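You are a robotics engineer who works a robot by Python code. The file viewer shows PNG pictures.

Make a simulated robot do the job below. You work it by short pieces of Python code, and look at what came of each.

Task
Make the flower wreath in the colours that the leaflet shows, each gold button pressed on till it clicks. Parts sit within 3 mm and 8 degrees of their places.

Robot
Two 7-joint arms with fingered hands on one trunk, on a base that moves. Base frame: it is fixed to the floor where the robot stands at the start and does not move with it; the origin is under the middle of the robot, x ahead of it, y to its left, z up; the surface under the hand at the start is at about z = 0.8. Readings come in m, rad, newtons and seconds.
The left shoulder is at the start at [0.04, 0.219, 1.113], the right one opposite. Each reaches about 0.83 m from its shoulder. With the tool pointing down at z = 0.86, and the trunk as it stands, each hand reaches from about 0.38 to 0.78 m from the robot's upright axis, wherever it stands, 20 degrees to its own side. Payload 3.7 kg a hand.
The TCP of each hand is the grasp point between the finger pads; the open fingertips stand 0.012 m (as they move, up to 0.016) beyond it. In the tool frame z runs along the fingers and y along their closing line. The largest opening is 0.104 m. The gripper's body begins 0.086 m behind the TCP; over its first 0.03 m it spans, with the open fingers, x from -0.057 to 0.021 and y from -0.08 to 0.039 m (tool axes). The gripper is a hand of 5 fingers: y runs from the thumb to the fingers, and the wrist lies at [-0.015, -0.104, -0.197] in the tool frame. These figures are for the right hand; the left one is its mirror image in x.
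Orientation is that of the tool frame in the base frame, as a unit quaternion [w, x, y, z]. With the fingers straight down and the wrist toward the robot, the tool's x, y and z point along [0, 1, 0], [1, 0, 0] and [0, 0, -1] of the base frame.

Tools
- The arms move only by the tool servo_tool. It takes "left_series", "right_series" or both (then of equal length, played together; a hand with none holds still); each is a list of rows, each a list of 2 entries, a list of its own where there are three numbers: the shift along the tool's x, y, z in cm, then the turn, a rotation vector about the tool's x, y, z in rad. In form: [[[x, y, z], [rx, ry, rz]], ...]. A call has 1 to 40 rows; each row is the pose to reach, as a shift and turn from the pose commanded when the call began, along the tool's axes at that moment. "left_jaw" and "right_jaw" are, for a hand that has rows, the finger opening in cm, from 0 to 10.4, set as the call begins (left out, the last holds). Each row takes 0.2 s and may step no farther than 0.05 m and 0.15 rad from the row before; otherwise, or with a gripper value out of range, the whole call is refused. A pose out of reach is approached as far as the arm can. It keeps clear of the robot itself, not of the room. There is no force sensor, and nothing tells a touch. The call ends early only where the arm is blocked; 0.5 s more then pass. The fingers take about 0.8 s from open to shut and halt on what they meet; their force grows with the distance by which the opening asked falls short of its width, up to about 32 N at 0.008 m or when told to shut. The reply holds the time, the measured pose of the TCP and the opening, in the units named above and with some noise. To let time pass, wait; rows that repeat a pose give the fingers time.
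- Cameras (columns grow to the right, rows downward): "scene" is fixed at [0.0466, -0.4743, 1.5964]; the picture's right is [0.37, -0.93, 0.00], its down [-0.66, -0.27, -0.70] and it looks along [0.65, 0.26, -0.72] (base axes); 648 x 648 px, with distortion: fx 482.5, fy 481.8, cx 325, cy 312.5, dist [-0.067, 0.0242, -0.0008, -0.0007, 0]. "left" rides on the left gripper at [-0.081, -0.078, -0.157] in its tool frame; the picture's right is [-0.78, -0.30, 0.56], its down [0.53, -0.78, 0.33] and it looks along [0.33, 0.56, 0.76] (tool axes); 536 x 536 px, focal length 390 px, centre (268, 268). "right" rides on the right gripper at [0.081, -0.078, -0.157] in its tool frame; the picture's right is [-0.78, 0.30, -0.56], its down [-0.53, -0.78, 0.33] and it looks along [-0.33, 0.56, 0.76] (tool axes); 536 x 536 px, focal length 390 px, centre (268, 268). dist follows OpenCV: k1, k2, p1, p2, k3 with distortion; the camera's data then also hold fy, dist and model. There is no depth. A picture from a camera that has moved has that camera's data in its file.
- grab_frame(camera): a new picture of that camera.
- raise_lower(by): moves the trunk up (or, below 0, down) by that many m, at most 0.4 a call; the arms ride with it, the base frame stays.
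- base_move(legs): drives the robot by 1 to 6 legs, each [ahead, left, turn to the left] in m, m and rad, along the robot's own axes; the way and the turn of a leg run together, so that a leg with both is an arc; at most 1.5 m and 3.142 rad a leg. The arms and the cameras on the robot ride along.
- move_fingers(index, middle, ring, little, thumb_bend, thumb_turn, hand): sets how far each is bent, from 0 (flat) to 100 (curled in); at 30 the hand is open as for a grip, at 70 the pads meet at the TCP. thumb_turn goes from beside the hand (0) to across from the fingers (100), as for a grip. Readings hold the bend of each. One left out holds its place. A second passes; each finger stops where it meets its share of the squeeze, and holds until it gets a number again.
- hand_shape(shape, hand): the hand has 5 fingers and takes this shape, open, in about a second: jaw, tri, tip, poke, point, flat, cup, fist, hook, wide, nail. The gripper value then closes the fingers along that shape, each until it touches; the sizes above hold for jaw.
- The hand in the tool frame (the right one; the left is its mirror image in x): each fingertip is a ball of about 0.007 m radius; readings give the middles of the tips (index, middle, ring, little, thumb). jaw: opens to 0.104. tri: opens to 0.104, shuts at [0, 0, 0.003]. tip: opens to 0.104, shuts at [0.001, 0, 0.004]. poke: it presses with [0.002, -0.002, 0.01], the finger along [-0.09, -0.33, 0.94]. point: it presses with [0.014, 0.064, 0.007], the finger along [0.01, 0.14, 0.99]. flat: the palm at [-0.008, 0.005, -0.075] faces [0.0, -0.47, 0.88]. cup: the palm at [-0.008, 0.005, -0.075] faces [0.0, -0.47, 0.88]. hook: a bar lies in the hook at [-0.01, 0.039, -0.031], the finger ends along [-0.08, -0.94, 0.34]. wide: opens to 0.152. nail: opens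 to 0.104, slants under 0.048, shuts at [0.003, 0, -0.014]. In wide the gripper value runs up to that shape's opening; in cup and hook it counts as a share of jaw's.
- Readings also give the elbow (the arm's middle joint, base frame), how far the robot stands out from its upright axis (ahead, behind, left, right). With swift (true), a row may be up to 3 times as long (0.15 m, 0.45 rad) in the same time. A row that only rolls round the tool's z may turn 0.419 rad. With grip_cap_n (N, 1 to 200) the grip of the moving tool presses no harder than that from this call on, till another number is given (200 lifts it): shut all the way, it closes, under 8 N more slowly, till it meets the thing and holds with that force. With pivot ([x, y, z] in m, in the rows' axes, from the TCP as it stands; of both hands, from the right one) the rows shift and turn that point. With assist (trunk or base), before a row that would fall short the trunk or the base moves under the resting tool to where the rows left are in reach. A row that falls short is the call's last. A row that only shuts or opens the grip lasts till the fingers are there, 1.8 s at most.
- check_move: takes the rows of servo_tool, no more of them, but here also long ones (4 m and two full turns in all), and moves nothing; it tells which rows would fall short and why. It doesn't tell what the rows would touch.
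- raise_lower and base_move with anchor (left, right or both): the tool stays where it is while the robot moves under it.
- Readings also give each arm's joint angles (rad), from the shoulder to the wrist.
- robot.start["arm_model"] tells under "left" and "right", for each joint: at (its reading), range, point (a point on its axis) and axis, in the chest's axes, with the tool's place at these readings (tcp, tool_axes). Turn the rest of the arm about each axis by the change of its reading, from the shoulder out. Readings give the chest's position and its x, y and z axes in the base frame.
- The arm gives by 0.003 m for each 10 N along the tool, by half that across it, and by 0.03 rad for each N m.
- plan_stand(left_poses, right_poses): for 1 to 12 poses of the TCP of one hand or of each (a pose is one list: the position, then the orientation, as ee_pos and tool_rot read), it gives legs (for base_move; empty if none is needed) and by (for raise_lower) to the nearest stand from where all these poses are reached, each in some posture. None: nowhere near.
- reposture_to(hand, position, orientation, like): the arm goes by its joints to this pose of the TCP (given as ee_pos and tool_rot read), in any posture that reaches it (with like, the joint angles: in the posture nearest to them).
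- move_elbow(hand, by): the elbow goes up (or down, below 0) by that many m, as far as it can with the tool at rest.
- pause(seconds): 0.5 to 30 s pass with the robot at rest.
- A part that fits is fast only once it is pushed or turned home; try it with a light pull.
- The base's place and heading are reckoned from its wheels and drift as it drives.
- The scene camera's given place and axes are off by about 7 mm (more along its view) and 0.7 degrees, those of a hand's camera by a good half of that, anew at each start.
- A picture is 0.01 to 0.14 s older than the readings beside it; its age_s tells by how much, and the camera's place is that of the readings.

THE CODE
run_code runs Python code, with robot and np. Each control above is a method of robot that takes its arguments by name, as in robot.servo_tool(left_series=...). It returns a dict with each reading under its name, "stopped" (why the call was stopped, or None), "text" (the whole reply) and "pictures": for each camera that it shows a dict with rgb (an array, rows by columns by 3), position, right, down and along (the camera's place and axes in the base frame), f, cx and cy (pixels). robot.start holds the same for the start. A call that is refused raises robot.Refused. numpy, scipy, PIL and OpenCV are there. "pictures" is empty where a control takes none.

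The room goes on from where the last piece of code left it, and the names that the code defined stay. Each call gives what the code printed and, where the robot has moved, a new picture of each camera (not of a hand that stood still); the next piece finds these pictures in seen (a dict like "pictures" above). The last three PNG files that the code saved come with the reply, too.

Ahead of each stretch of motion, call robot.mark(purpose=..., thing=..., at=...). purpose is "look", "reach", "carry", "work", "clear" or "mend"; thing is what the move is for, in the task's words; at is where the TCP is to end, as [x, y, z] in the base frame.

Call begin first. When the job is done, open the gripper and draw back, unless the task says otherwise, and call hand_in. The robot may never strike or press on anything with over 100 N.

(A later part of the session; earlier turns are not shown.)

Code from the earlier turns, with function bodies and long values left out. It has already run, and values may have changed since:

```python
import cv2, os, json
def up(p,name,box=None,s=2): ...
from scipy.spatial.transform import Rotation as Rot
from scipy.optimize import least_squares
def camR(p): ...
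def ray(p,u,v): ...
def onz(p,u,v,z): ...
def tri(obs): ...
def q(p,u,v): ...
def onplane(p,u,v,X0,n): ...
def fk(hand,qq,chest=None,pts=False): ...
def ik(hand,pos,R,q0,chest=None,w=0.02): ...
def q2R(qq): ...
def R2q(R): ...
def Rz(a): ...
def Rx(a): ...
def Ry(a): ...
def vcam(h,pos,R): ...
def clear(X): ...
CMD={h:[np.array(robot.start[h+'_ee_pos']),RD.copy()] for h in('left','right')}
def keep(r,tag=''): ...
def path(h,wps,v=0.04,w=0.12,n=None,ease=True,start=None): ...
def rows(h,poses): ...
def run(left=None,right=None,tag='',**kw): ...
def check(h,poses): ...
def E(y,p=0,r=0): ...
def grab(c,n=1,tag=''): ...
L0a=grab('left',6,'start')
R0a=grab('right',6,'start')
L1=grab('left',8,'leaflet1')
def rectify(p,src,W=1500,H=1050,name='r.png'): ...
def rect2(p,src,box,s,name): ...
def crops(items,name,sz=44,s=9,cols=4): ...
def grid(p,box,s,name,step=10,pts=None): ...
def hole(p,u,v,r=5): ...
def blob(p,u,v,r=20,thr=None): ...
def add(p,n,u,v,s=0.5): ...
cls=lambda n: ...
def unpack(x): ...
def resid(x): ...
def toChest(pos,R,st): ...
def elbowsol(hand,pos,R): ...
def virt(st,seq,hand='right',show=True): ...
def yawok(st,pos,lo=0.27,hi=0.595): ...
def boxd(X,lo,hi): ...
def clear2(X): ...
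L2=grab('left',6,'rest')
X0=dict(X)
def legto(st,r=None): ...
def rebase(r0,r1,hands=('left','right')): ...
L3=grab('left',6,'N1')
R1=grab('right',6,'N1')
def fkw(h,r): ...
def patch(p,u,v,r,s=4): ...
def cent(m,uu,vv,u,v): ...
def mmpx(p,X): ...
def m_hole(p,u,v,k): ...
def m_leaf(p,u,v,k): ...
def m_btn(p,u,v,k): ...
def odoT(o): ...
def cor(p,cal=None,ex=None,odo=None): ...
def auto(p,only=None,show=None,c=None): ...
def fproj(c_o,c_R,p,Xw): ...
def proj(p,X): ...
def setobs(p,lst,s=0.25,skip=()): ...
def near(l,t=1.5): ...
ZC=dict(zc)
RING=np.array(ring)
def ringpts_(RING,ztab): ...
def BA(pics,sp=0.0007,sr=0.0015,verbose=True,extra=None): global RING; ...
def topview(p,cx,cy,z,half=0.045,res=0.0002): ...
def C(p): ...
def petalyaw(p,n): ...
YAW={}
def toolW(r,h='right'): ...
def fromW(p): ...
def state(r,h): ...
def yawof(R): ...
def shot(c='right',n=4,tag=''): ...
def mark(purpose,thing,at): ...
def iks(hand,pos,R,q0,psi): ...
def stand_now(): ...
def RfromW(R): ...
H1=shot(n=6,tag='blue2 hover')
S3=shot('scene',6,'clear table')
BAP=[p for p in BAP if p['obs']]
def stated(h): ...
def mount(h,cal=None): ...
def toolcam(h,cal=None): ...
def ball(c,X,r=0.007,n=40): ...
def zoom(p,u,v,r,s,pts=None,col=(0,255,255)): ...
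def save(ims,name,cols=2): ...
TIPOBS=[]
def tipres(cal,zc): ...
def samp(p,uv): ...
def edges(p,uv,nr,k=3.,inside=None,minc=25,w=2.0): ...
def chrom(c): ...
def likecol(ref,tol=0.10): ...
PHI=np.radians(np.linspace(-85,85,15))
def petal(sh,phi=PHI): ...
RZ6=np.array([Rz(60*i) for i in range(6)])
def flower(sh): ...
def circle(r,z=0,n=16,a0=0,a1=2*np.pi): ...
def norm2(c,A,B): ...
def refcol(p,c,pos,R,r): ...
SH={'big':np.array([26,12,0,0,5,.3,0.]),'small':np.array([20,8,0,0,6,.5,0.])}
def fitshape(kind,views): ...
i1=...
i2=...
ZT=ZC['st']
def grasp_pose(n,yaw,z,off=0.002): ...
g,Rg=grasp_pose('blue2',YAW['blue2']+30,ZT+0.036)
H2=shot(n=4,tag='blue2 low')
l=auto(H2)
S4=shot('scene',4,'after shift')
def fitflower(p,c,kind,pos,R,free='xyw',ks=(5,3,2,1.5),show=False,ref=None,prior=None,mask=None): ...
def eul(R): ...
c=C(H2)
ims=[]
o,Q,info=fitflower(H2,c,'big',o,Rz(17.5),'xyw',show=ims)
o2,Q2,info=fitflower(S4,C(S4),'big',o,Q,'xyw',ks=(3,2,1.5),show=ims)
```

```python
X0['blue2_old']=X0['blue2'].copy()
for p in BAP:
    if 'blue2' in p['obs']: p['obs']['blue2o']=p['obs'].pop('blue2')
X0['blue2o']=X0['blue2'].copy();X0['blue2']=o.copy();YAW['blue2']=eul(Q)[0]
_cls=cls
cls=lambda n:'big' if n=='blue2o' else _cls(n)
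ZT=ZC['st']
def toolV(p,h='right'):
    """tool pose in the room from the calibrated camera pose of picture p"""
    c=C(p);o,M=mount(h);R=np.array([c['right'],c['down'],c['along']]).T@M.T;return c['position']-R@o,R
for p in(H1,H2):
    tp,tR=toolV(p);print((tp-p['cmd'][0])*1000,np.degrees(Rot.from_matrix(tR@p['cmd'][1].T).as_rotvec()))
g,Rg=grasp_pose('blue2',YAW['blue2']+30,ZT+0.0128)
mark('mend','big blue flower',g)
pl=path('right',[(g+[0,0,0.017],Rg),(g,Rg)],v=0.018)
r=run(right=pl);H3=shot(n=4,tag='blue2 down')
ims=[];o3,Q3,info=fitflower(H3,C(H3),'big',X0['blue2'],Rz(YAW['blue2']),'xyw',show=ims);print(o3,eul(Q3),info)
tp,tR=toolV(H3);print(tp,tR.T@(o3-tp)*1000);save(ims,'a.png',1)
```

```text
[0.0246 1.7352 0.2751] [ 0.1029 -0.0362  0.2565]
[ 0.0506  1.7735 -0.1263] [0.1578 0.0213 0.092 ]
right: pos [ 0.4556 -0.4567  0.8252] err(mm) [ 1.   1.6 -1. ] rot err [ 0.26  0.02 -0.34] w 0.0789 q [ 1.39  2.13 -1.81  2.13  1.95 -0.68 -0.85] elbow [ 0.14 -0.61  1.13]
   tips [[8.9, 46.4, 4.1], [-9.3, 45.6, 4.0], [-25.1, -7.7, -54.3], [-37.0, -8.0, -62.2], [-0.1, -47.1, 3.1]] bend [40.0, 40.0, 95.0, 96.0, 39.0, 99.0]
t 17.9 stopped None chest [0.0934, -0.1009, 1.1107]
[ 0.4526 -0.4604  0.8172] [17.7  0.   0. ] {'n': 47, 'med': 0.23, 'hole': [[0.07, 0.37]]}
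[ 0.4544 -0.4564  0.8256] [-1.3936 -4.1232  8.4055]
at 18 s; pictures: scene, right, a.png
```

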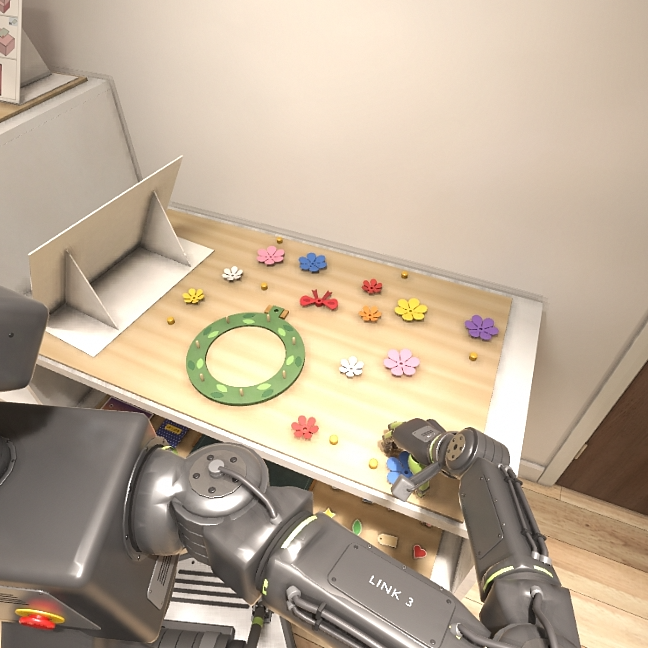

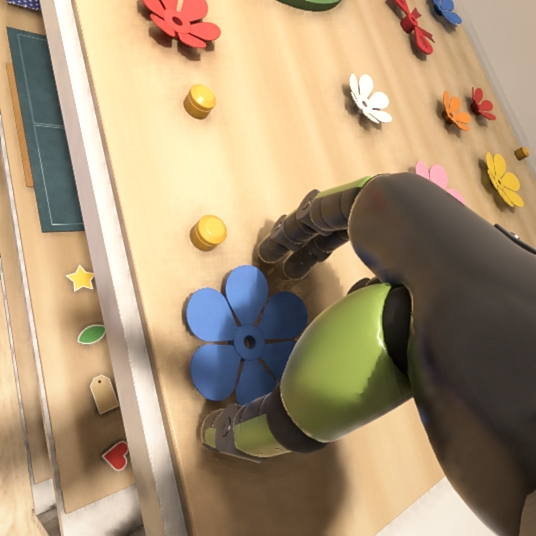

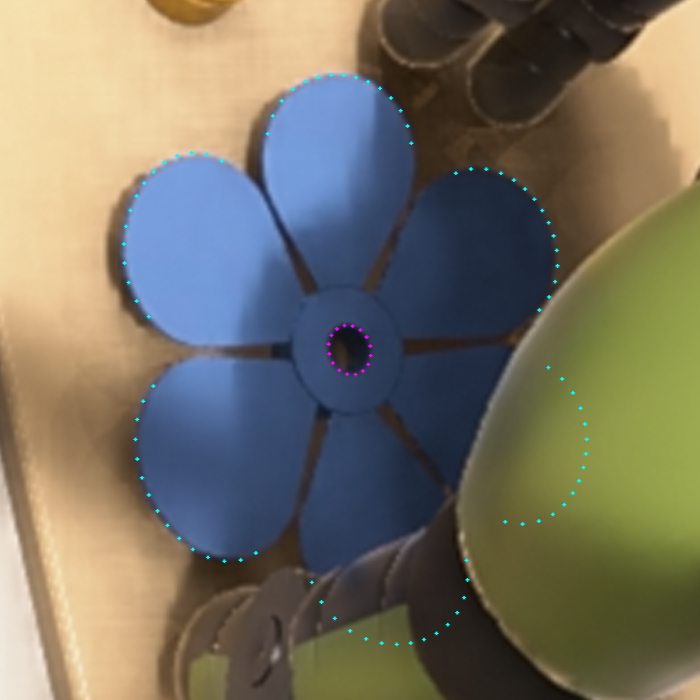

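```python
CMD['right'][0]=CMD['right'][0]+[0,0.0018,0]
mark('reach','big blue flower',CMD['right'][0])
r=run(right=[tuple(CMD['right'])],right_jaw=0,grip_cap_n=8);H4=shot(n=4,tag='blue2 shut')
ims=[];o4,Q4,info=fitflower(H4,C(H4),'big',o3,Q3,'xyzwt',ks=(8,5,3,2,1.5),show=ims);print(o4,eul(Q4),info)
tp,tR=toolV(H4);print(tp,tR.T@(o4-tp)*1000);save(ims,'a.png',1)
```

```text
right: pos [ 0.4555 -0.4571  0.8258] err(mm) [ 0.9 -0.6 -0.4] rot err [ 0.26  0.02 -0.34] w 0.0611 q [ 1.39  2.14 -1.81  2.13  1.95 -0.68 -0.85] elbow [ 0.14 -0.61  1.13]
   tips [[8.4, 33.8, 4.0], [-9.0, 28.1, 4.1], [-25.1, -7.7, -54.3], [-37.0, -8.0, -62.2], [-0.7, -44.0, 3.5]] bend [49.0, 54.0, 95.0, 96.0, 42.0, 99.0]
t 19.2 stopped None chest [0.0934, -0.1008, 1.1107]
[ 0.4503 -0.4641  0.8173] [13.6 -3.5  2.5] {'n': 47, 'med': 0.19, 'hole': [[-0.15, 0.0]]}
[ 0.4545 -0.4561  0.8269] [-2.2145 -8.7616  9.5779]
at 19 s; pictures: scene, right, a.png
```

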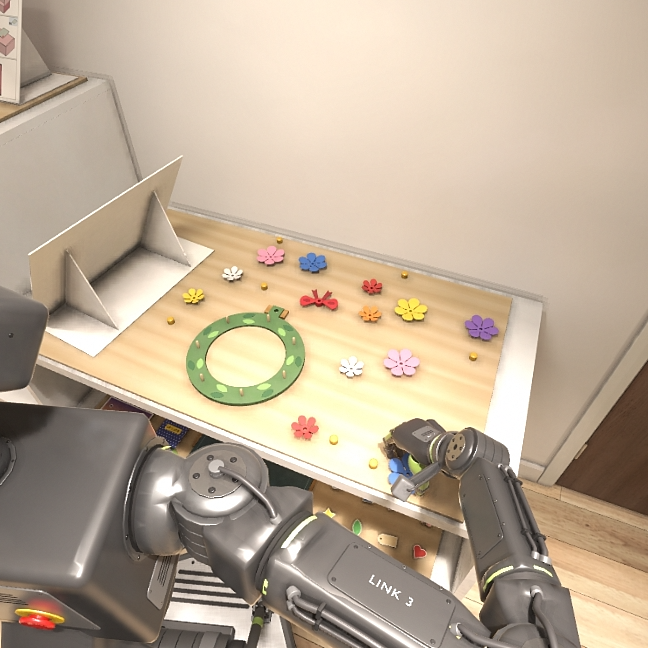

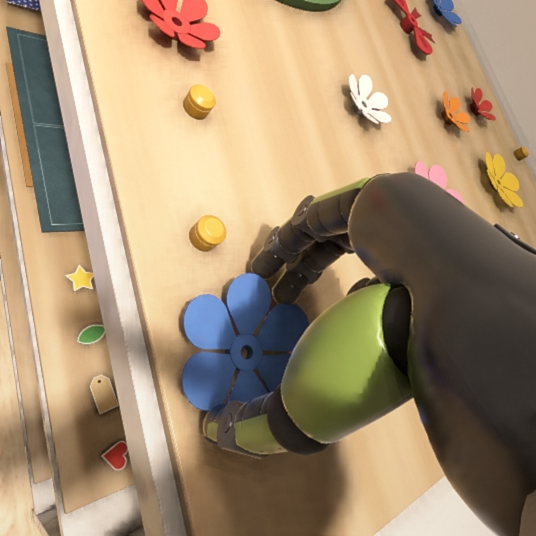

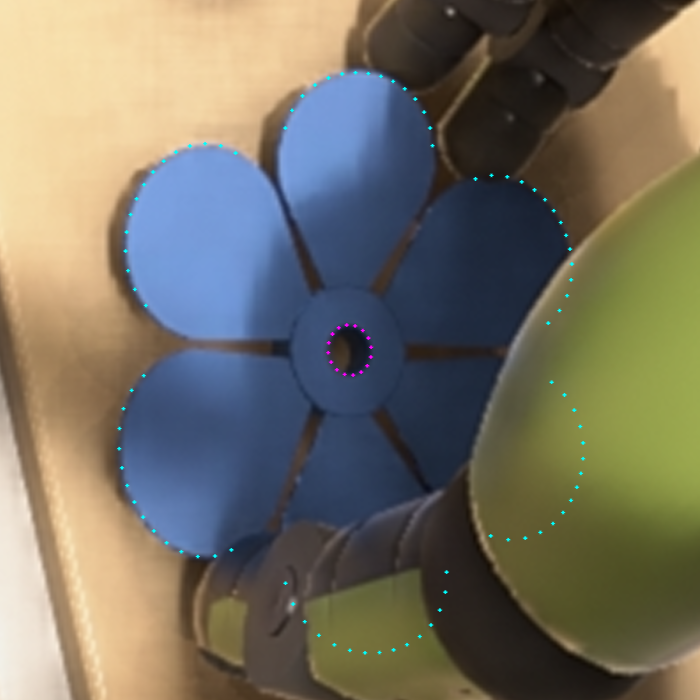

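```python
def fitflower(p,c,kind,pos,R,free='xyw',ks=(5,3,2,1.5),show=False,ref=None,mask=None):
    """pose of a flower (origin: top of its hole) from one or more views; free: x y z w(yaw) t(tilt)"""
    views=list(zip(p,c)) if isinstance(p,list) else [(p,c)];nv=len(views)
    A,B=flower(SH[kind]);idx=[i for i,k in enumerate('xyzttw') if k in free];x=np.zeros(len(idx)+nv);pos=np.array(pos,float)
    def pose(x):
        d=np.zeros(6);d[idx]=x[:len(idx)];return pos+d[:3]/1000,cv2.Rodrigues(np.radians(d[3:]))[0]@R
    for k in ks:
        o,Q=pose(x);M=[];Hh=[]
        for p_,c_ in views:
            uv,nr=norm2(c_,o+A@Q.T,o+B@Q.T);rf=refcol(p_,c_,o,Q,.016) if ref is None else ref
            off,w=edges(p_,uv,nr,k,likecol(rf),w=1.5 if k<3 else 2,minc=18);M.append((uv+off[:,None]*nr,nr,w))
            h=None
            if k<=2 and mask!='nohole':
                u,v=proj(c_,o)[0];h=m_hole(p_,u,v,mmpx(c_,o))
                if h is not None and(np.hypot(h[0]-u,h[1]-v)>2.5 or h[3]): h=None
            Hh.append(h)
        def f(x):
            o,Q=pose(x);r=[(((proj(c_,o+A@Q.T)-m[0])*m[1]).sum(1)+b)*m[2] for (p_,c_),m,b in zip(views,M,x[-nv:])]
            r+=[(proj(c_,o)[0]-h[:2])*1.5 for (p_,c_),h in zip(views,Hh) if h]
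            return np.concatenate(r+[x[:-nv]*0.002,x[-nv:]*(0.5 if k<=2 else 5)])
        s=least_squares(f,x,loss='cauchy',f_scale=.3 if k<=2 else 1.,max_nfev=25);x=s.x
    o,Q=pose(x);n=len(A)*len(views);e=s.fun[:n];w=np.concatenate([m[2] for m in M])
    info=dict(n=int(((np.abs(e)<.5)&(w>0)).sum()),med=round(float(np.median(np.abs(e[w>0]))),2),bias=x[-nv:].round(2).tolist(),hole=[None if h is None else (proj(c_,o)[0]-h[:2]).round(2).tolist() for (p_,c_),h in zip(views,Hh)])
    if show is not False:
        for p_,c_ in views:
            k=mmpx(c_,o);rr=(48 if kind=='big' else 40)*k;show.append(zoom(p_,*proj(c_,o)[0],rr,350/rr+1e-6,[proj(c_,o+A@Q.T),proj(c_,o+circle(.0034)[0]@Q.T)]))
    return o,Q,info
def fitshape2(kind,views):
    """views: (picture, start position, yaw); flowers lie flat on the mat"""
    cs=[C(v[0]) for v in views];x=np.r_[SH[kind],np.zeros(4*len(views))]
    def pts(x,i):
        j=7+4*i;A,B=flower(x[:7]);R=Rz(views[i][2]+x[j+2]);o=views[i][1]+[x[j]/1000,x[j+1]/1000,0];return o+A@R.T,o+B@R.T,o,R
    for k in(3,2,1.5,1.5):
        M=[]
        for i,(v,c) in enumerate(zip(views,cs)):
            A,B,o,R=pts(x,i);uv,nr=norm2(c,A,B);off,w=edges(v[0],uv,nr,k,likecol(refcol(v[0],c,o,R,.016)),w=1.5,minc=18)
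            M.append((uv+off[:,None]*nr,nr,w,m_hole(v[0],*proj(c,o)[0],mmpx(c,o))))
        def f(x):
            r=[]
            for i,(c,m) in enumerate(zip(cs,M)):
                A,B,o,R=pts(x,i);r+=[(((proj(c,A)-m[0])*m[1]).sum(1)+x[10+4*i])*m[2],(proj(c,o)[0]-m[3][:2])*1.5,[x[10+4*i]*.5]]
            return np.concatenate(r)
        s=least_squares(f,x,loss='cauchy',f_scale=.3,max_nfev=20);x=s.x
    SH[kind]=x[:7];print(kind,x[:7],x[7:].reshape(-1,4).round(2).tolist(),np.median(np.abs(s.fun[s.fun!=0])))
l=auto(H3);setobs(H3,[t for t in l if t[0] in('red2','white2','orange','yellowB','bF','bG','bD')]);l=auto(H4);setobs(H4,[t for t in l if t[0] in('red2','white2','orange','yellowB','bF','bG','bD')])
BAP+=[H3,H4];BA(BAP,extra=tipres)
zb=ZC['big'];b2=np.r_[X0['blue2'][:2],zb]
fitshape2('big',[(H1,X0['blue2o'],17.5),(H2,b2,18),(H3,b2,18),(L2,X0['blue2o'],17.5),(L0a,X0['blue1'],YAW['blue1']),(R1,X0['blue1'],YAW['blue1']),(L0a,X0['pink1'],YAW['pink1']),(L1,X0['pink1'],YAW['pink1']),(H2,X0['pink2'],YAW['pink2'])])
fitshape2('small',[(p,X0[n],YAW[n]) for p,n in[(H1,'red2'),(R1,'red2'),(R0a,'red2'),(L3,'red2'),(L0a,'yellowS'),(L2,'yellowS'),(L1,'yellowS'),(R1,'orange'),(H3,'red2')]])
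for p in(H2,H3,H4):
    o,Q,info=fitflower(p,C(p),'big',o4 if p is H4 else b2,Q4 if p is H4 else Rz(18),'xyzwt',ks=(3,2,1.5));print(o,eul(Q),info)
g=CMD['right'][0]+[0,0,0.03]
mark('carry','big blue flower',g)
r=run(right=path('right',[(g,None)],v=0.01));H5=shot(n=4,tag='blue2 lifted')
tp4,tR4=toolV(H4);tp,tR=toolV(H5);ims=[]
o5,Q5,info=fitflower(H5,C(H5),'big',tp+tR@tR4.T@(o-tp4),Q,'xyzwt',ks=(8,5,3,2,1.5),show=ims);print(o5,eul(Q5),info,tR.T@(o5-tp)*1000,tR4.T@(o-tp4)*1000);save(ims,'a.png',1)
```

```text
left start rms 0.17 ex [-0.3 -0.3  1.7 -0.4 -1.4 -0.8] []
left leaflet1 rms 0.06 ex [ 0.2 -0.2 -0.2  1.   0.6  0.5] []
left rest rms 0.22 ex [-0.   0.1 -0.2  0.3  0.2 -0.1] []
right start rms 0.22 ex [ 0.3  0.7 -0.1 -0.3  0.7  0. ] [('lf4', [0.7, 0.1])]
scene start rms 0.35 ex [0.] []
left N1 rms 0.08 ex [ 0.5 -0.5 -0.6 -0.1  0.4  0.5] []
right N1 rms 0.09 ex [-0.4  0.  -0.3 -0.2  0.2  0.1] []
right blue2 hover rms 0.06 ex [-0.8  0.3 -0.5 -0.2 -1.3 -0.4] []
scene clear table rms 0.11 ex [0.] []
right blue2 low rms 0.06 ex [ 0.2 -0.4  0.4 -0.2 -1.   0.4] []
right blue2 down rms 0.05 ex [ 0.4 -0.2  0.1  0.4  0.2 -0.2] []
right blue2 shut rms 0.06 ex [ 0.2  0.3  0.5 -0.4  0.6 -0. ] []
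scene [-4.6 -0.3 -6.9  8.7  5.2  6.3] +- [1.8 1.7 1.9 1.5 1.7 1.2]
left [ 5.9 -1.9  6.6 -0.9 -2.9  0.4] +- [0.5 0.5 1.2 1.1 1.2 1.3]
right [ 3.2  3.3  3.7 -4.3 -2.5 -1.7] +- [0.5 0.5 1.4 1.4 1.1 1.3]
odo {0: array([0., 0., 0.]), 1: array([ 0.0005,  0.0013, -0.0051])} 
z {'big': 0.8173, 'small': 0.8171, 'btn': 0.8169, 'tab': 0.8204, 'bow': 0.8228, 'st': 0.8135} +- 0.0009262557291587774 
ring [ 0.5877 -0.0757 -0.0266  0.1048  0.8394  0.0959  0.4487]
big [27.2963 11.1769 -0.5877 -0.5464  3.2775  0.313  -0.002 ] [[-0.19, 0.05, -0.09, 0.77], [-0.24, -0.01, -0.07, 0.87], [-0.26, -0.03, -0.15, 0.98], [0.2, -0.64, -0.31, 0.14], [0.3, -0.05, -0.02, 0.3], [0.03, -0.02, 0.09, 0.16], [0.39, -0.02, -0.08, 0.33], [0.34, 0.1, -0.13, 0.24], [0.54, -0.05, 0.96, 0.51]] 0.11458307211400724
small [18.2061  7.4355 -0.1819 -0.0481  4.2344  0.4356  0.0022] [[-0.06, -0.09, -0.06, 0.54], [-0.13, 0.12, 0.07, 0.3], [-0.32, 0.09, 0.12, 0.23], [-0.19, 0.4, 0.3, 0.33], [0.19, 0.07, 0.03, 0.28], [0.02, 0.09, -0.08, 0.3], [0.1, 0.09, -0.03, 0.28], [-0.42, 0.12, 0.05, 0.06], [0.03, 0.1, -0.0, 0.68]] 0.09520890794141984
[ 0.4535 -0.4601  0.8176] [18.1 -0.3 -0. ] {'n': 39, 'med': 0.58, 'bias': [-0.5], 'hole': [[0.29, -0.1]]}
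[ 0.4539 -0.4601  0.8168] [17.8 -0.4  0.1] {'n': 32, 'med': 0.49, 'bias': [0.05], 'hole': [[0.15, 0.01]]}
[ 0.4505 -0.4645  0.8178] [13.4 -4.4  1.8] {'n': 26, 'med': 0.55, 'bias': [-0.31], 'hole': [[-0.02, 0.06]]}
right: pos [ 0.4548 -0.4566  0.8562] err(mm) [ 0.2 -0.1 -0. ] rot err [ 0.21 -0.08 -0.33] w 0.0546 q [ 1.38  2.17 -1.7   2.16  1.97 -0.76 -0.81] elbow [ 0.13 -0.61  1.14]
   tips [[8.4, 33.8, 4.0], [-9.0, 7.8, 4.4], [-25.1, -7.7, -54.3], [-37.0, -8.0, -62.2], [0.1, -47.1, 2.7]] bend [49.0, 69.0, 95.0, 96.0, 40.0, 99.0]
t 20.3 stopped None chest [0.0933, -0.1008, 1.1107]
[ 0.4346 -0.465   0.8846] [  9.  -14.3 -43.7] {'n': 8, 'med': 0.04, 'bias': [-0.01], 'hole': [None]} [  8.669  -20.4722 -27.763 ] [-1.9137 -9.1758  8.7235]
at 20 s; pictures: scene, right, a.png
```

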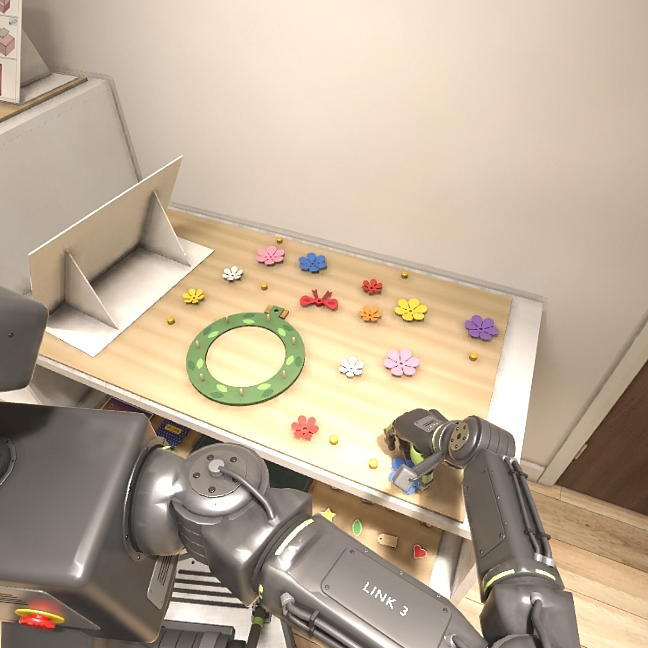

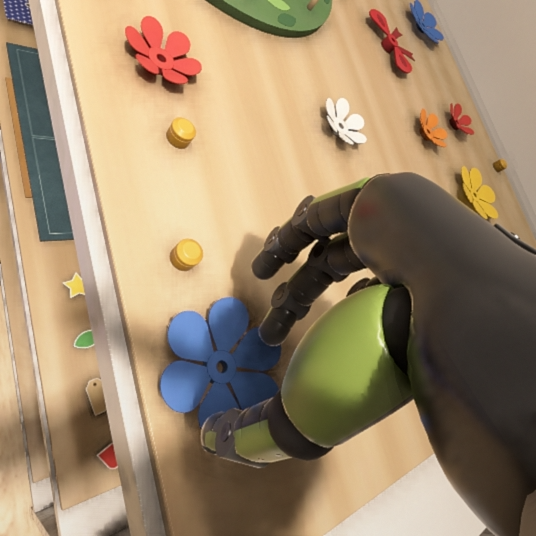

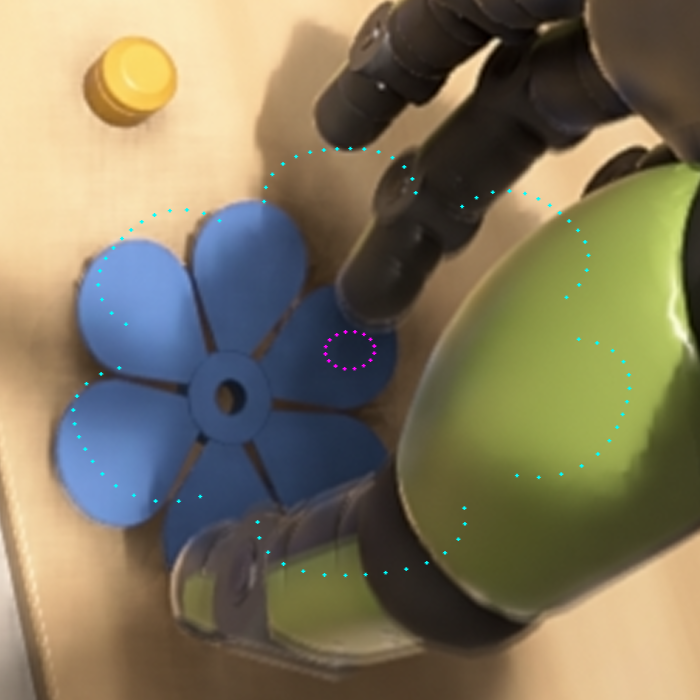

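```python
def fitshape2(kind,views):
    cs=[C(v[0]) for v in views];x=np.r_[SH[kind],np.zeros(4*len(views))]
    def pts(x,i):
        j=7+4*i;A,B=flower(x[:7]);R=Rz(views[i][2]+x[j+2]);o=views[i][1]+[x[j]/1000,x[j+1]/1000,0];return o+A@R.T,o+B@R.T,o,R
    for k in(3,2,1.5,1.5):
        M=[]
        for i,(v,c) in enumerate(zip(views,cs)):
            A,B,o,R=pts(x,i);uv,nr=norm2(c,A,B);off,w=edges(v[0],uv,nr,k,likecol(refcol(v[0],c,o,R,.016)),w=1.5,minc=18)
            M.append((uv+off[:,None]*nr,nr,w,m_hole(v[0],*proj(c,o)[0],mmpx(c,o))))
        def f(x):
            r=[]
            for i,(c,m) in enumerate(zip(cs,M)):
                A,B,o,R=pts(x,i);r+=[(((proj(c,A)-m[0])*m[1]).sum(1)+x[10+4*i])*m[2],(proj(c,o)[0]-m[3][:2])*1.5,np.full(9,x[10+4*i]*.7)]
            return np.concatenate(r)
        s=least_squares(f,x,loss='soft_l1' if k>2 else 'cauchy',f_scale=.3,max_nfev=60);x=s.x
    SH[kind]=x[:7];print(kind,x[:7],x[7:].reshape(-1,4).round(2).tolist(),np.median(np.abs(s.fun[s.fun!=0])))
SH['big'][1]+=.45;SH['small'][1]+=.35
fitshape2('big',[(H1,X0['blue2o'],17.5),(H2,b2,18),(H3,b2,18),(L2,X0['blue2o'],17.5),(L0a,X0['blue1'],YAW['blue1']),(R1,X0['blue1'],YAW['blue1']),(L0a,X0['pink1'],YAW['pink1']),(L1,X0['pink1'],YAW['pink1']),(H2,X0['pink2'],YAW['pink2'])])
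fitshape2('small',[(p,X0[n],YAW[n]) for p,n in[(H1,'red2'),(R1,'red2'),(R0a,'red2'),(L3,'red2'),(L0a,'yellowS'),(L2,'yellowS'),(L1,'yellowS'),(R1,'orange'),(H3,'red2')]])
for p in(H2,H3,H4):
    o,Q,info=fitflower(p,C(p),'big',o4 if p is H4 else b2,Q4 if p is H4 else Rz(18),'xyzwt',ks=(3,2,1.5));print(o,eul(Q),info)
setobs(H5,[t for t in auto(H5) if t[0] in('red2','white2','orange','yellowB','bF','bG','bD','red1','blue1')]);BAP.append(H5);BA(BAP,extra=tipres,verbose=False);print(H5['ex']*1000)
c=C(H5);ims=[]
o5,Q5,info=fitflower(H5,c,'big',onz(c,222,367,ZC['big']),Rz(12),'xyw',ks=(8,5,3,2,1.5));print(o5,eul(Q5),info)
print(*fitflower(H5,c,'big',o5,Q5,'xyzwt',ks=(3,2,1.5),show=ims))
for p in(H3,H4):
    tips=np.array(p['r']['right_fingertips']);cc=toolcam('right');tp,tR=toolV(p);print(tp,(tp+tips@tR.T)[[0,1,4]])
    for i in(0,4): ims.append(zoom(p,*proj(cc,tips[i])[0],50,7,np.vstack([ball(cc,tips[j]) for j in(0,1,4)])))
save(ims[1:],'a.png',2)
```

```text
big [25.0878 12.6702  0.2712 -0.2128  3.5378  0.1851  0.0029] [[-0.16, 0.05, -0.16, 0.07], [-0.2, 0.01, 0.07, 0.0], [-0.28, -0.09, -0.09, 0.18], [-0.02, -0.18, -0.03, 0.01], [0.15, 0.04, -0.22, 0.02], [-0.1, -0.08, 0.05, -0.04], [0.23, 0.03, 0.1, 0.07], [0.15, 0.2, 0.1, 0.07], [0.09, -0.18, 0.52, 0.21]] 0.09387352341834601
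small [18.363   7.6375 -0.2759 -0.0187  4.3152  0.4102  0.0031] [[-0.03, -0.09, -0.02, 0.21], [-0.06, 0.15, 0.01, 0.0], [-0.33, 0.12, 0.14, 0.0], [-0.13, 0.36, 0.19, 0.15], [0.21, 0.07, 0.01, 0.04], [0.03, 0.06, -0.04, 0.11], [0.11, 0.07, 0.02, 0.07], [-0.39, 0.11, 0.02, -0.1], [0.01, 0.06, 0.15, 0.29]] 0.09751021745046526
[ 0.4536 -0.46    0.817 ] [18.1 -0.2 -0.1] {'n': 89, 'med': 0.1, 'bias': [-0.03], 'hole': [[0.02, 0.06]]}
[ 0.4537 -0.4601  0.8169] [18.  -0.1 -0.1] {'n': 58, 'med': 0.13, 'bias': [0.14], 'hole': [[0.01, 0.05]]}
[ 0.4504 -0.4644  0.8178] [13.8 -3.6  2.7] {'n': 50, 'med': 0.12, 'bias': [-0.05], 'hole': [[-0.24, -0.08]]}
[-0.6347  1.0316  1.0821  2.3726 -0.3094  2.2409]
[ 0.4507 -0.4668  0.8174] [6.3 0.  0. ] {'n': 58, 'med': 0.13, 'bias': [-0.2], 'hole': [[0.03, 0.06]]}
[ 0.4515 -0.4667  0.8159] [[ 0.9938 -0.1111 -0.0057]
 [ 0.111   0.9938 -0.0084]
 [ 0.0066  0.0077  0.9999]] {'n': 58, 'med': 0.09, 'bias': [0.07], 'hole': [[-0.08, -0.06]]}
[ 0.4549 -0.4561  0.8262] [[ 0.4794 -0.4157  0.8222]
 [ 0.4923 -0.4285  0.8222]
 [ 0.4234 -0.4911  0.823 ]]
[ 0.4551 -0.4563  0.8268] [[ 0.4714 -0.4255  0.8229]
 [ 0.4806 -0.4414  0.8228]
 [ 0.4261 -0.4894  0.8233]]
at 20 s; pictures: a.png
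```

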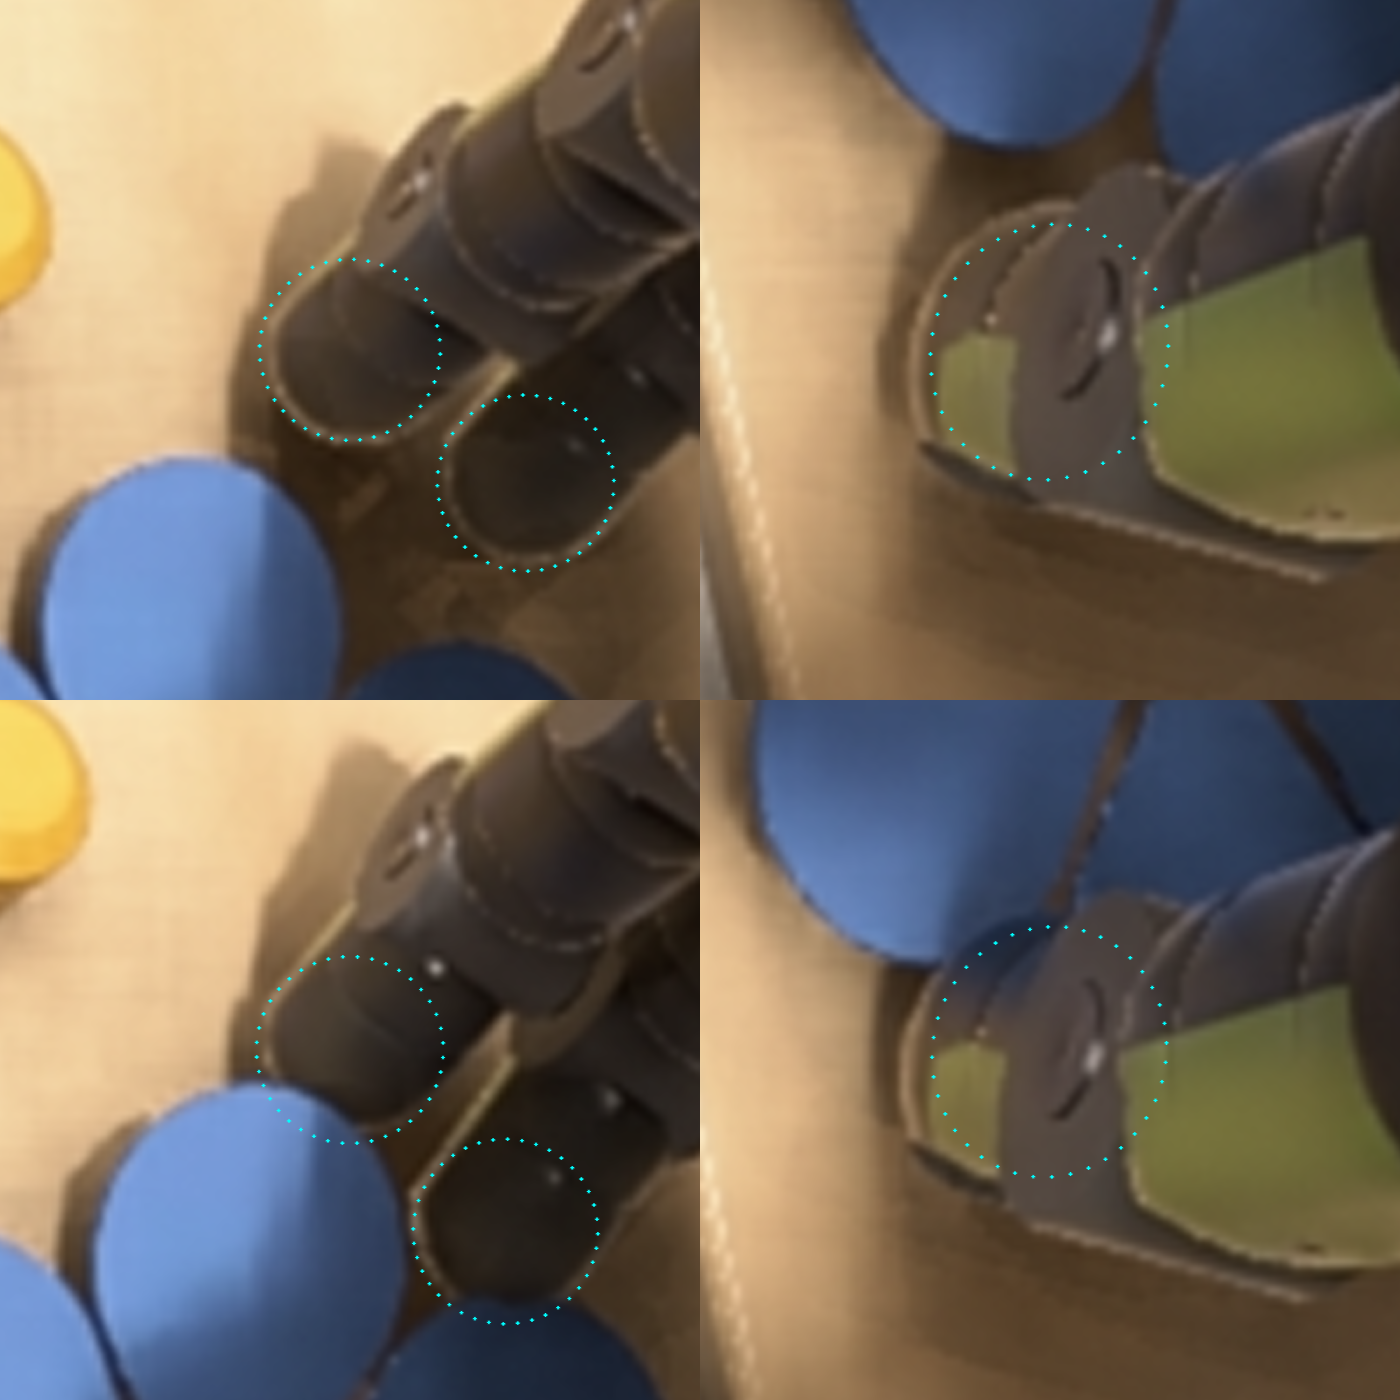

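```python
def fitcircle(p,c,cx,cy,r,z,a0,a1,var,inside=None,k=3):
    x=np.array([r,z],float)
    for kk in(k,2,1.5):
        A,B=circle(x[0],x[1],40,a0,a1);o=np.array([cx,cy,0]);uv,nr=norm2(c,A+o,B+o);off,w=edges(p,uv,nr,kk,inside,w=1.5)
        y=x.copy();y[var]+=1e-4;J=((proj(c,circle(y[0],y[1],40,a0,a1)[0]+o)-uv)*nr).sum(1)/1e-4
        ok=w>0;x[var]+=np.median(off[ok]/J[ok])
    return x,ok.sum(),proj(c,circle(x[0],x[1],40,a0,a1)[0]+o)
cx,cy=RING[:2];rad=np.radians
xo=fitcircle(R1,C(R1),cx,cy,.127,ZC['tab'],rad(-100),rad(-20),0);xi=fitcircle(R1,C(R1),cx,cy,.083,ZC['tab'],rad(-150),rad(-110),0);print(xo[:2],xi[:2])
xo2=fitcircle(L3,C(L3),cx,cy,.127,ZC['tab'],rad(-90),rad(-20),0);xi2=fitcircle(L3,C(L3),cx,cy,.083,ZC['tab'],rad(110),rad(190),0);print(xo2[:2],xi2[:2])
dark=lambda a,b:(np.linalg.norm(a,axis=-1)<np.linalg.norm(b,axis=-1))*1.
ims=[]
for p,a0,a1 in((L2,100,170),(L3,100,170),(H5,-130,-90)):
    b=fitcircle(p,C(p),cx,cy,xo[0][0],0.8135,rad(a0),rad(a1),1,dark,2);print(p['tag'],b[:2]);ims.append(zoom(p,*b[2][20],40,8,[b[2],proj(C(p),circle(xo[0][0],ZC['tab'],200)[0]+[cx,cy,0])]))
c=C(H2);b2_,_,_=fitflower(H2,c,'big',b2,Rz(18),'xyw',ks=(2,1.5))
ims.append(zoom(H2,*proj(c,b2_)[0],16,20,[proj(c,b2_+circle(.0034,z,24)[0]) for z in(0,-.004,-.006)]))
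for p,n in((H3,'bF'),(H2,'bF')):
    c=C(p);ims.append(zoom(p,*proj(c,X0[n])[0],25,12.8,[proj(c,np.r_[X0[n][:2],0]+circle(.008,z,24)[0]) for z in(.8115,.8225)]))
save(ims,'a.png',3)
```

```text
(array([0.1248, 0.8207]), np.int64(40)) (array([0.0841, 0.8207]), np.int64(17))
(array([0.1239, 0.8207]), np.int64(40)) (array([0.0851, 0.8207]), np.int64(40))
rest (array([0.1248, 0.8118]), np.int64(40))
N1 (array([0.1248, 0.8118]), np.int64(40))
blue2 lifted (array([0.1248, 0.8125]), np.int64(26))
at 20 s; pictures: a.png
```

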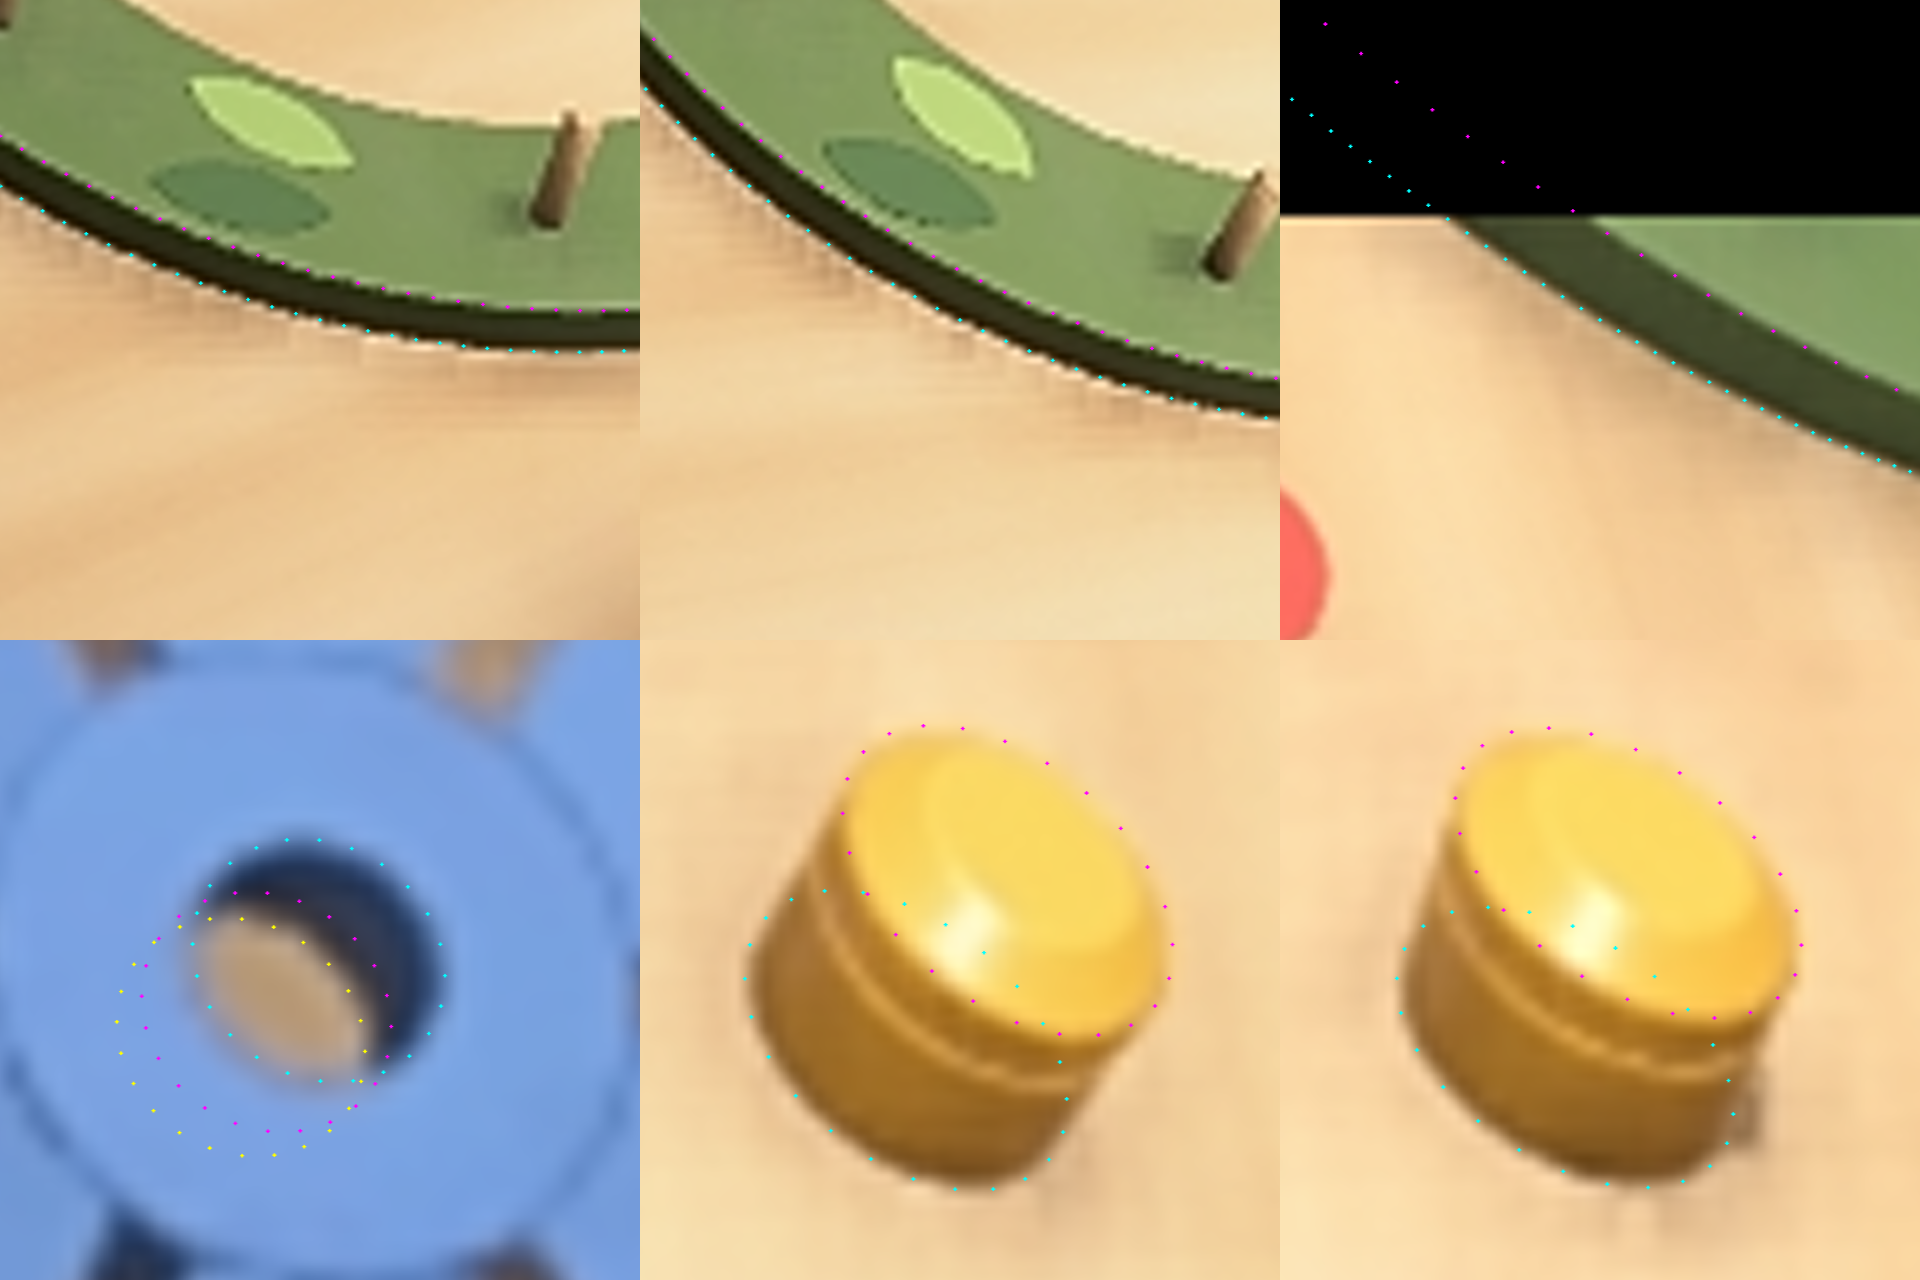

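```python
ZT=0.8123
X0['blue2']=o5.copy();YAW['blue2']=eul(Q5)[0]
def grasp_pose(n,yaw,z,off=(0.0,0.0)):
    R=E(yaw);return np.r_[X0[n][:2],z]+R@[off[0],off[1],0],R
g,Rg=grasp_pose('blue2',YAW['blue2']+30,ZT+0.0118)
mark('mend','big blue flower',g)
r=keep(robot.hand_shape(shape='tip',hand='right'));print(state(r,'right'))
tips=np.array(r['right_fingertips'])
g,Rg=grasp_pose('blue2',YAW['blue2']+30,ZT+0.0118,(-(tips[0,0]+tips[4,0])/2,0))
pl=path('right',[(g+[0,0,0.022],Rg),(g,Rg)],v=0.008,w=0.08);print(len(pl))
r=run(right=pl,right_jaw=7.0);H6=shot(n=4,tag='blue2 down2')
def locate(p,names,show=False):
    """camera pose of p refined on the fixed marks"""
    l=[t for t in auto(p,names)];p['obs']={};setobs(p,l)
    if len(p['obs'])<3: return
    Xs=np.array([X0[n] for n in p['obs']]);ob=np.array(list(p['obs'].values()))
    f=lambda x:np.r_[((proj(cor(p,ex=x),Xs)-ob[:,:2])/ob[:,2:]).ravel(),x/([.0008]*3+[.0015]*3)]
    s=least_squares(f,np.zeros(6),x_scale=1e-3,loss='cauchy',f_scale=2);p['ex']=s.x
    print('located',list(p['obs']),(s.x*1000).round(1),(s.fun[:-6].reshape(-1,2)*ob[:,2:]).std().round(2))
locate(H6,['red2','white2','orange','yellowB','bF','bG','bD','red1','blue1'])
ims=[];o6,Q6,info=fitflower(H6,C(H6),'big',X0['blue2'],Rz(YAW['blue2']),'xyzwt',show=ims);print(o6,eul(Q6),info)
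tp,tR=toolV(H6);print(tp,tR.T@(o6-tp)*1000,(tp+np.array(r['right_fingertips'])@tR.T)[[0,4]]);save(ims,'a.png',1)
```

```text
right: pos [ 0.4548 -0.4566  0.856 ] err(mm) [ 0.1 -0.1 -0.2] rot err [ 0.26  0.02 -0.34] w 0.1024 q [ 1.38  2.17 -1.7   2.16  1.97 -0.76 -0.81] elbow [ 0.13 -0.61  1.14]
   tips [[-0.5, 58.7, 3.3], [-9.6, -4.0, -46.0], [-25.1, -7.7, -54.3], [-36.2, -8.1, -62.2], [0.1, -58.7, 1.3]] bend [30.0, 93.0, 95.0, 96.0, 33.0, 97.0]
6
right: pos [ 0.4521 -0.467   0.824 ] err(mm) [ 1.5 -0.5 -0.1] rot err [ 0.31 -0.16  0.16] w 0.0694 q [ 1.31  2.19 -1.8   2.18  1.83 -0.54 -0.61] elbow [ 0.12 -0.6   1.15]
   tips [[0.2, 41.7, 4.1], [-9.1, -4.0, -46.3], [-25.1, -7.7, -54.3], [-37.2, -8.3, -61.9], [-0.3, -44.1, 3.2]] bend [43.0, 93.0, 95.0, 96.0, 43.0, 100.0]
t 23.0 stopped None chest [0.0934, -0.1008, 1.1107]
located ['white2', 'yellowB', 'bF', 'bG', 'bD'] [ 0.8  0.1  0.1  1.5 -0.4 -1.9] 0.12
[ 0.4517 -0.4666  0.8162] [ 6.3 -0.3  0. ] {'n': 55, 'med': 0.09, 'bias': [0.21], 'hole': [[-0.1, 0.01]]}
[ 0.4512 -0.4663  0.8247] [-0.6302  0.1684  8.5118] [[ 0.4846 -0.4413  0.8208]
 [ 0.416  -0.4927  0.8213]]
at 23 s; pictures: scene, right, a.png
```

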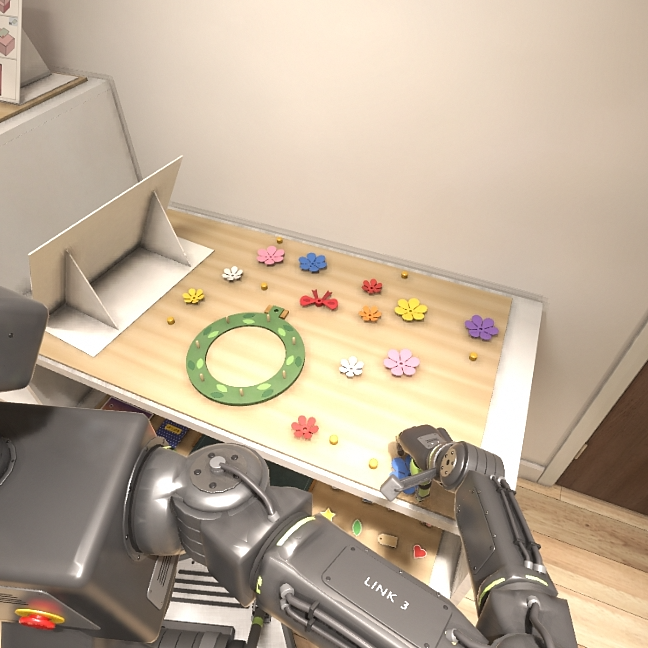

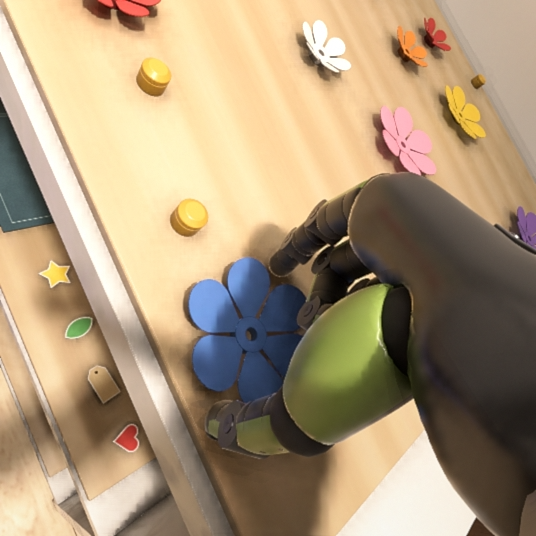

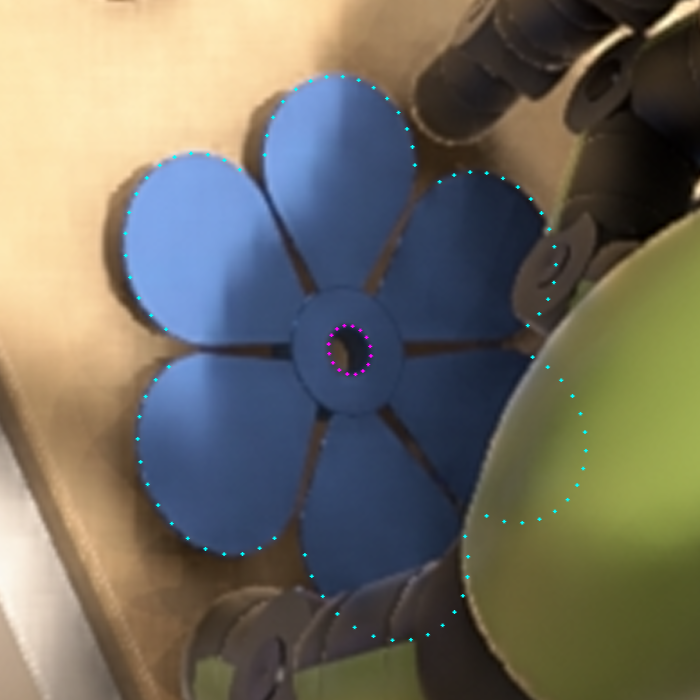

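```python
g=CMD['right'][0]+[0,0,-0.0012]+CMD['right'][1]@[-0.0005,-0.0005,0]
mark('reach','big blue flower',g)
r=run(right=[(g,CMD['right'][1])]*4,right_jaw=0,grip_cap_n=4);H7=shot(n=4,tag='blue2 shut2')
locate(H7,['red2','white2','orange','yellowB','bF','bG','bD','red1','blue1','pink2'])
ims=[];o7,Q7,info=fitflower(H7,C(H7),'big',o6,Q6,'xyzwt',ks=(8,5,3,2,1.5),show=ims);print(o7,eul(Q7),info)
tp,tR=toolV(H7);print(tp,tR.T@(o7-tp)*1000,(tp+np.array(r['right_fingertips'])@tR.T)[[0,4]]);save(ims,'a.png',1)
```

```text
right: pos [ 0.4503 -0.4675  0.8234] err(mm) [-0.2 -0.2  0.5] rot err [ 0.31 -0.16  0.16] w 0.0551 q [ 1.31  2.19 -1.8   2.18  1.83 -0.53 -0.61] elbow [ 0.12 -0.6   1.15]
   tips [[0.0, 32.9, 3.5], [-8.0, -4.6, -51.6], [-23.6, -6.6, -59.0], [-35.9, -8.5, -65.2], [-0.1, -36.7, 2.8]] bend [50.0, 95.0, 97.0, 99.0, 47.0, 100.0]
t 24.3 stopped None chest [0.0932, -0.1008, 1.1107]
located ['white2', 'yellowB', 'bF', 'bG', 'bD', 'pink2'] [-0.4 -1.4 -0.2  1.4 -0.7 -1.2] 0.08
[ 0.4495 -0.4677  0.8164] [ 5.7 -0.6  0.2] {'n': 43, 'med': 0.12, 'bias': [-0.01], 'hole': [[-0.4, -0.06]]}
[ 0.4505 -0.4669  0.8239] [-0.1181 -1.3715  7.5473] [[ 0.477  -0.4473  0.8206]
 [ 0.4211 -0.4888  0.8209]]
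at 24 s; pictures: scene, right, a.png
```

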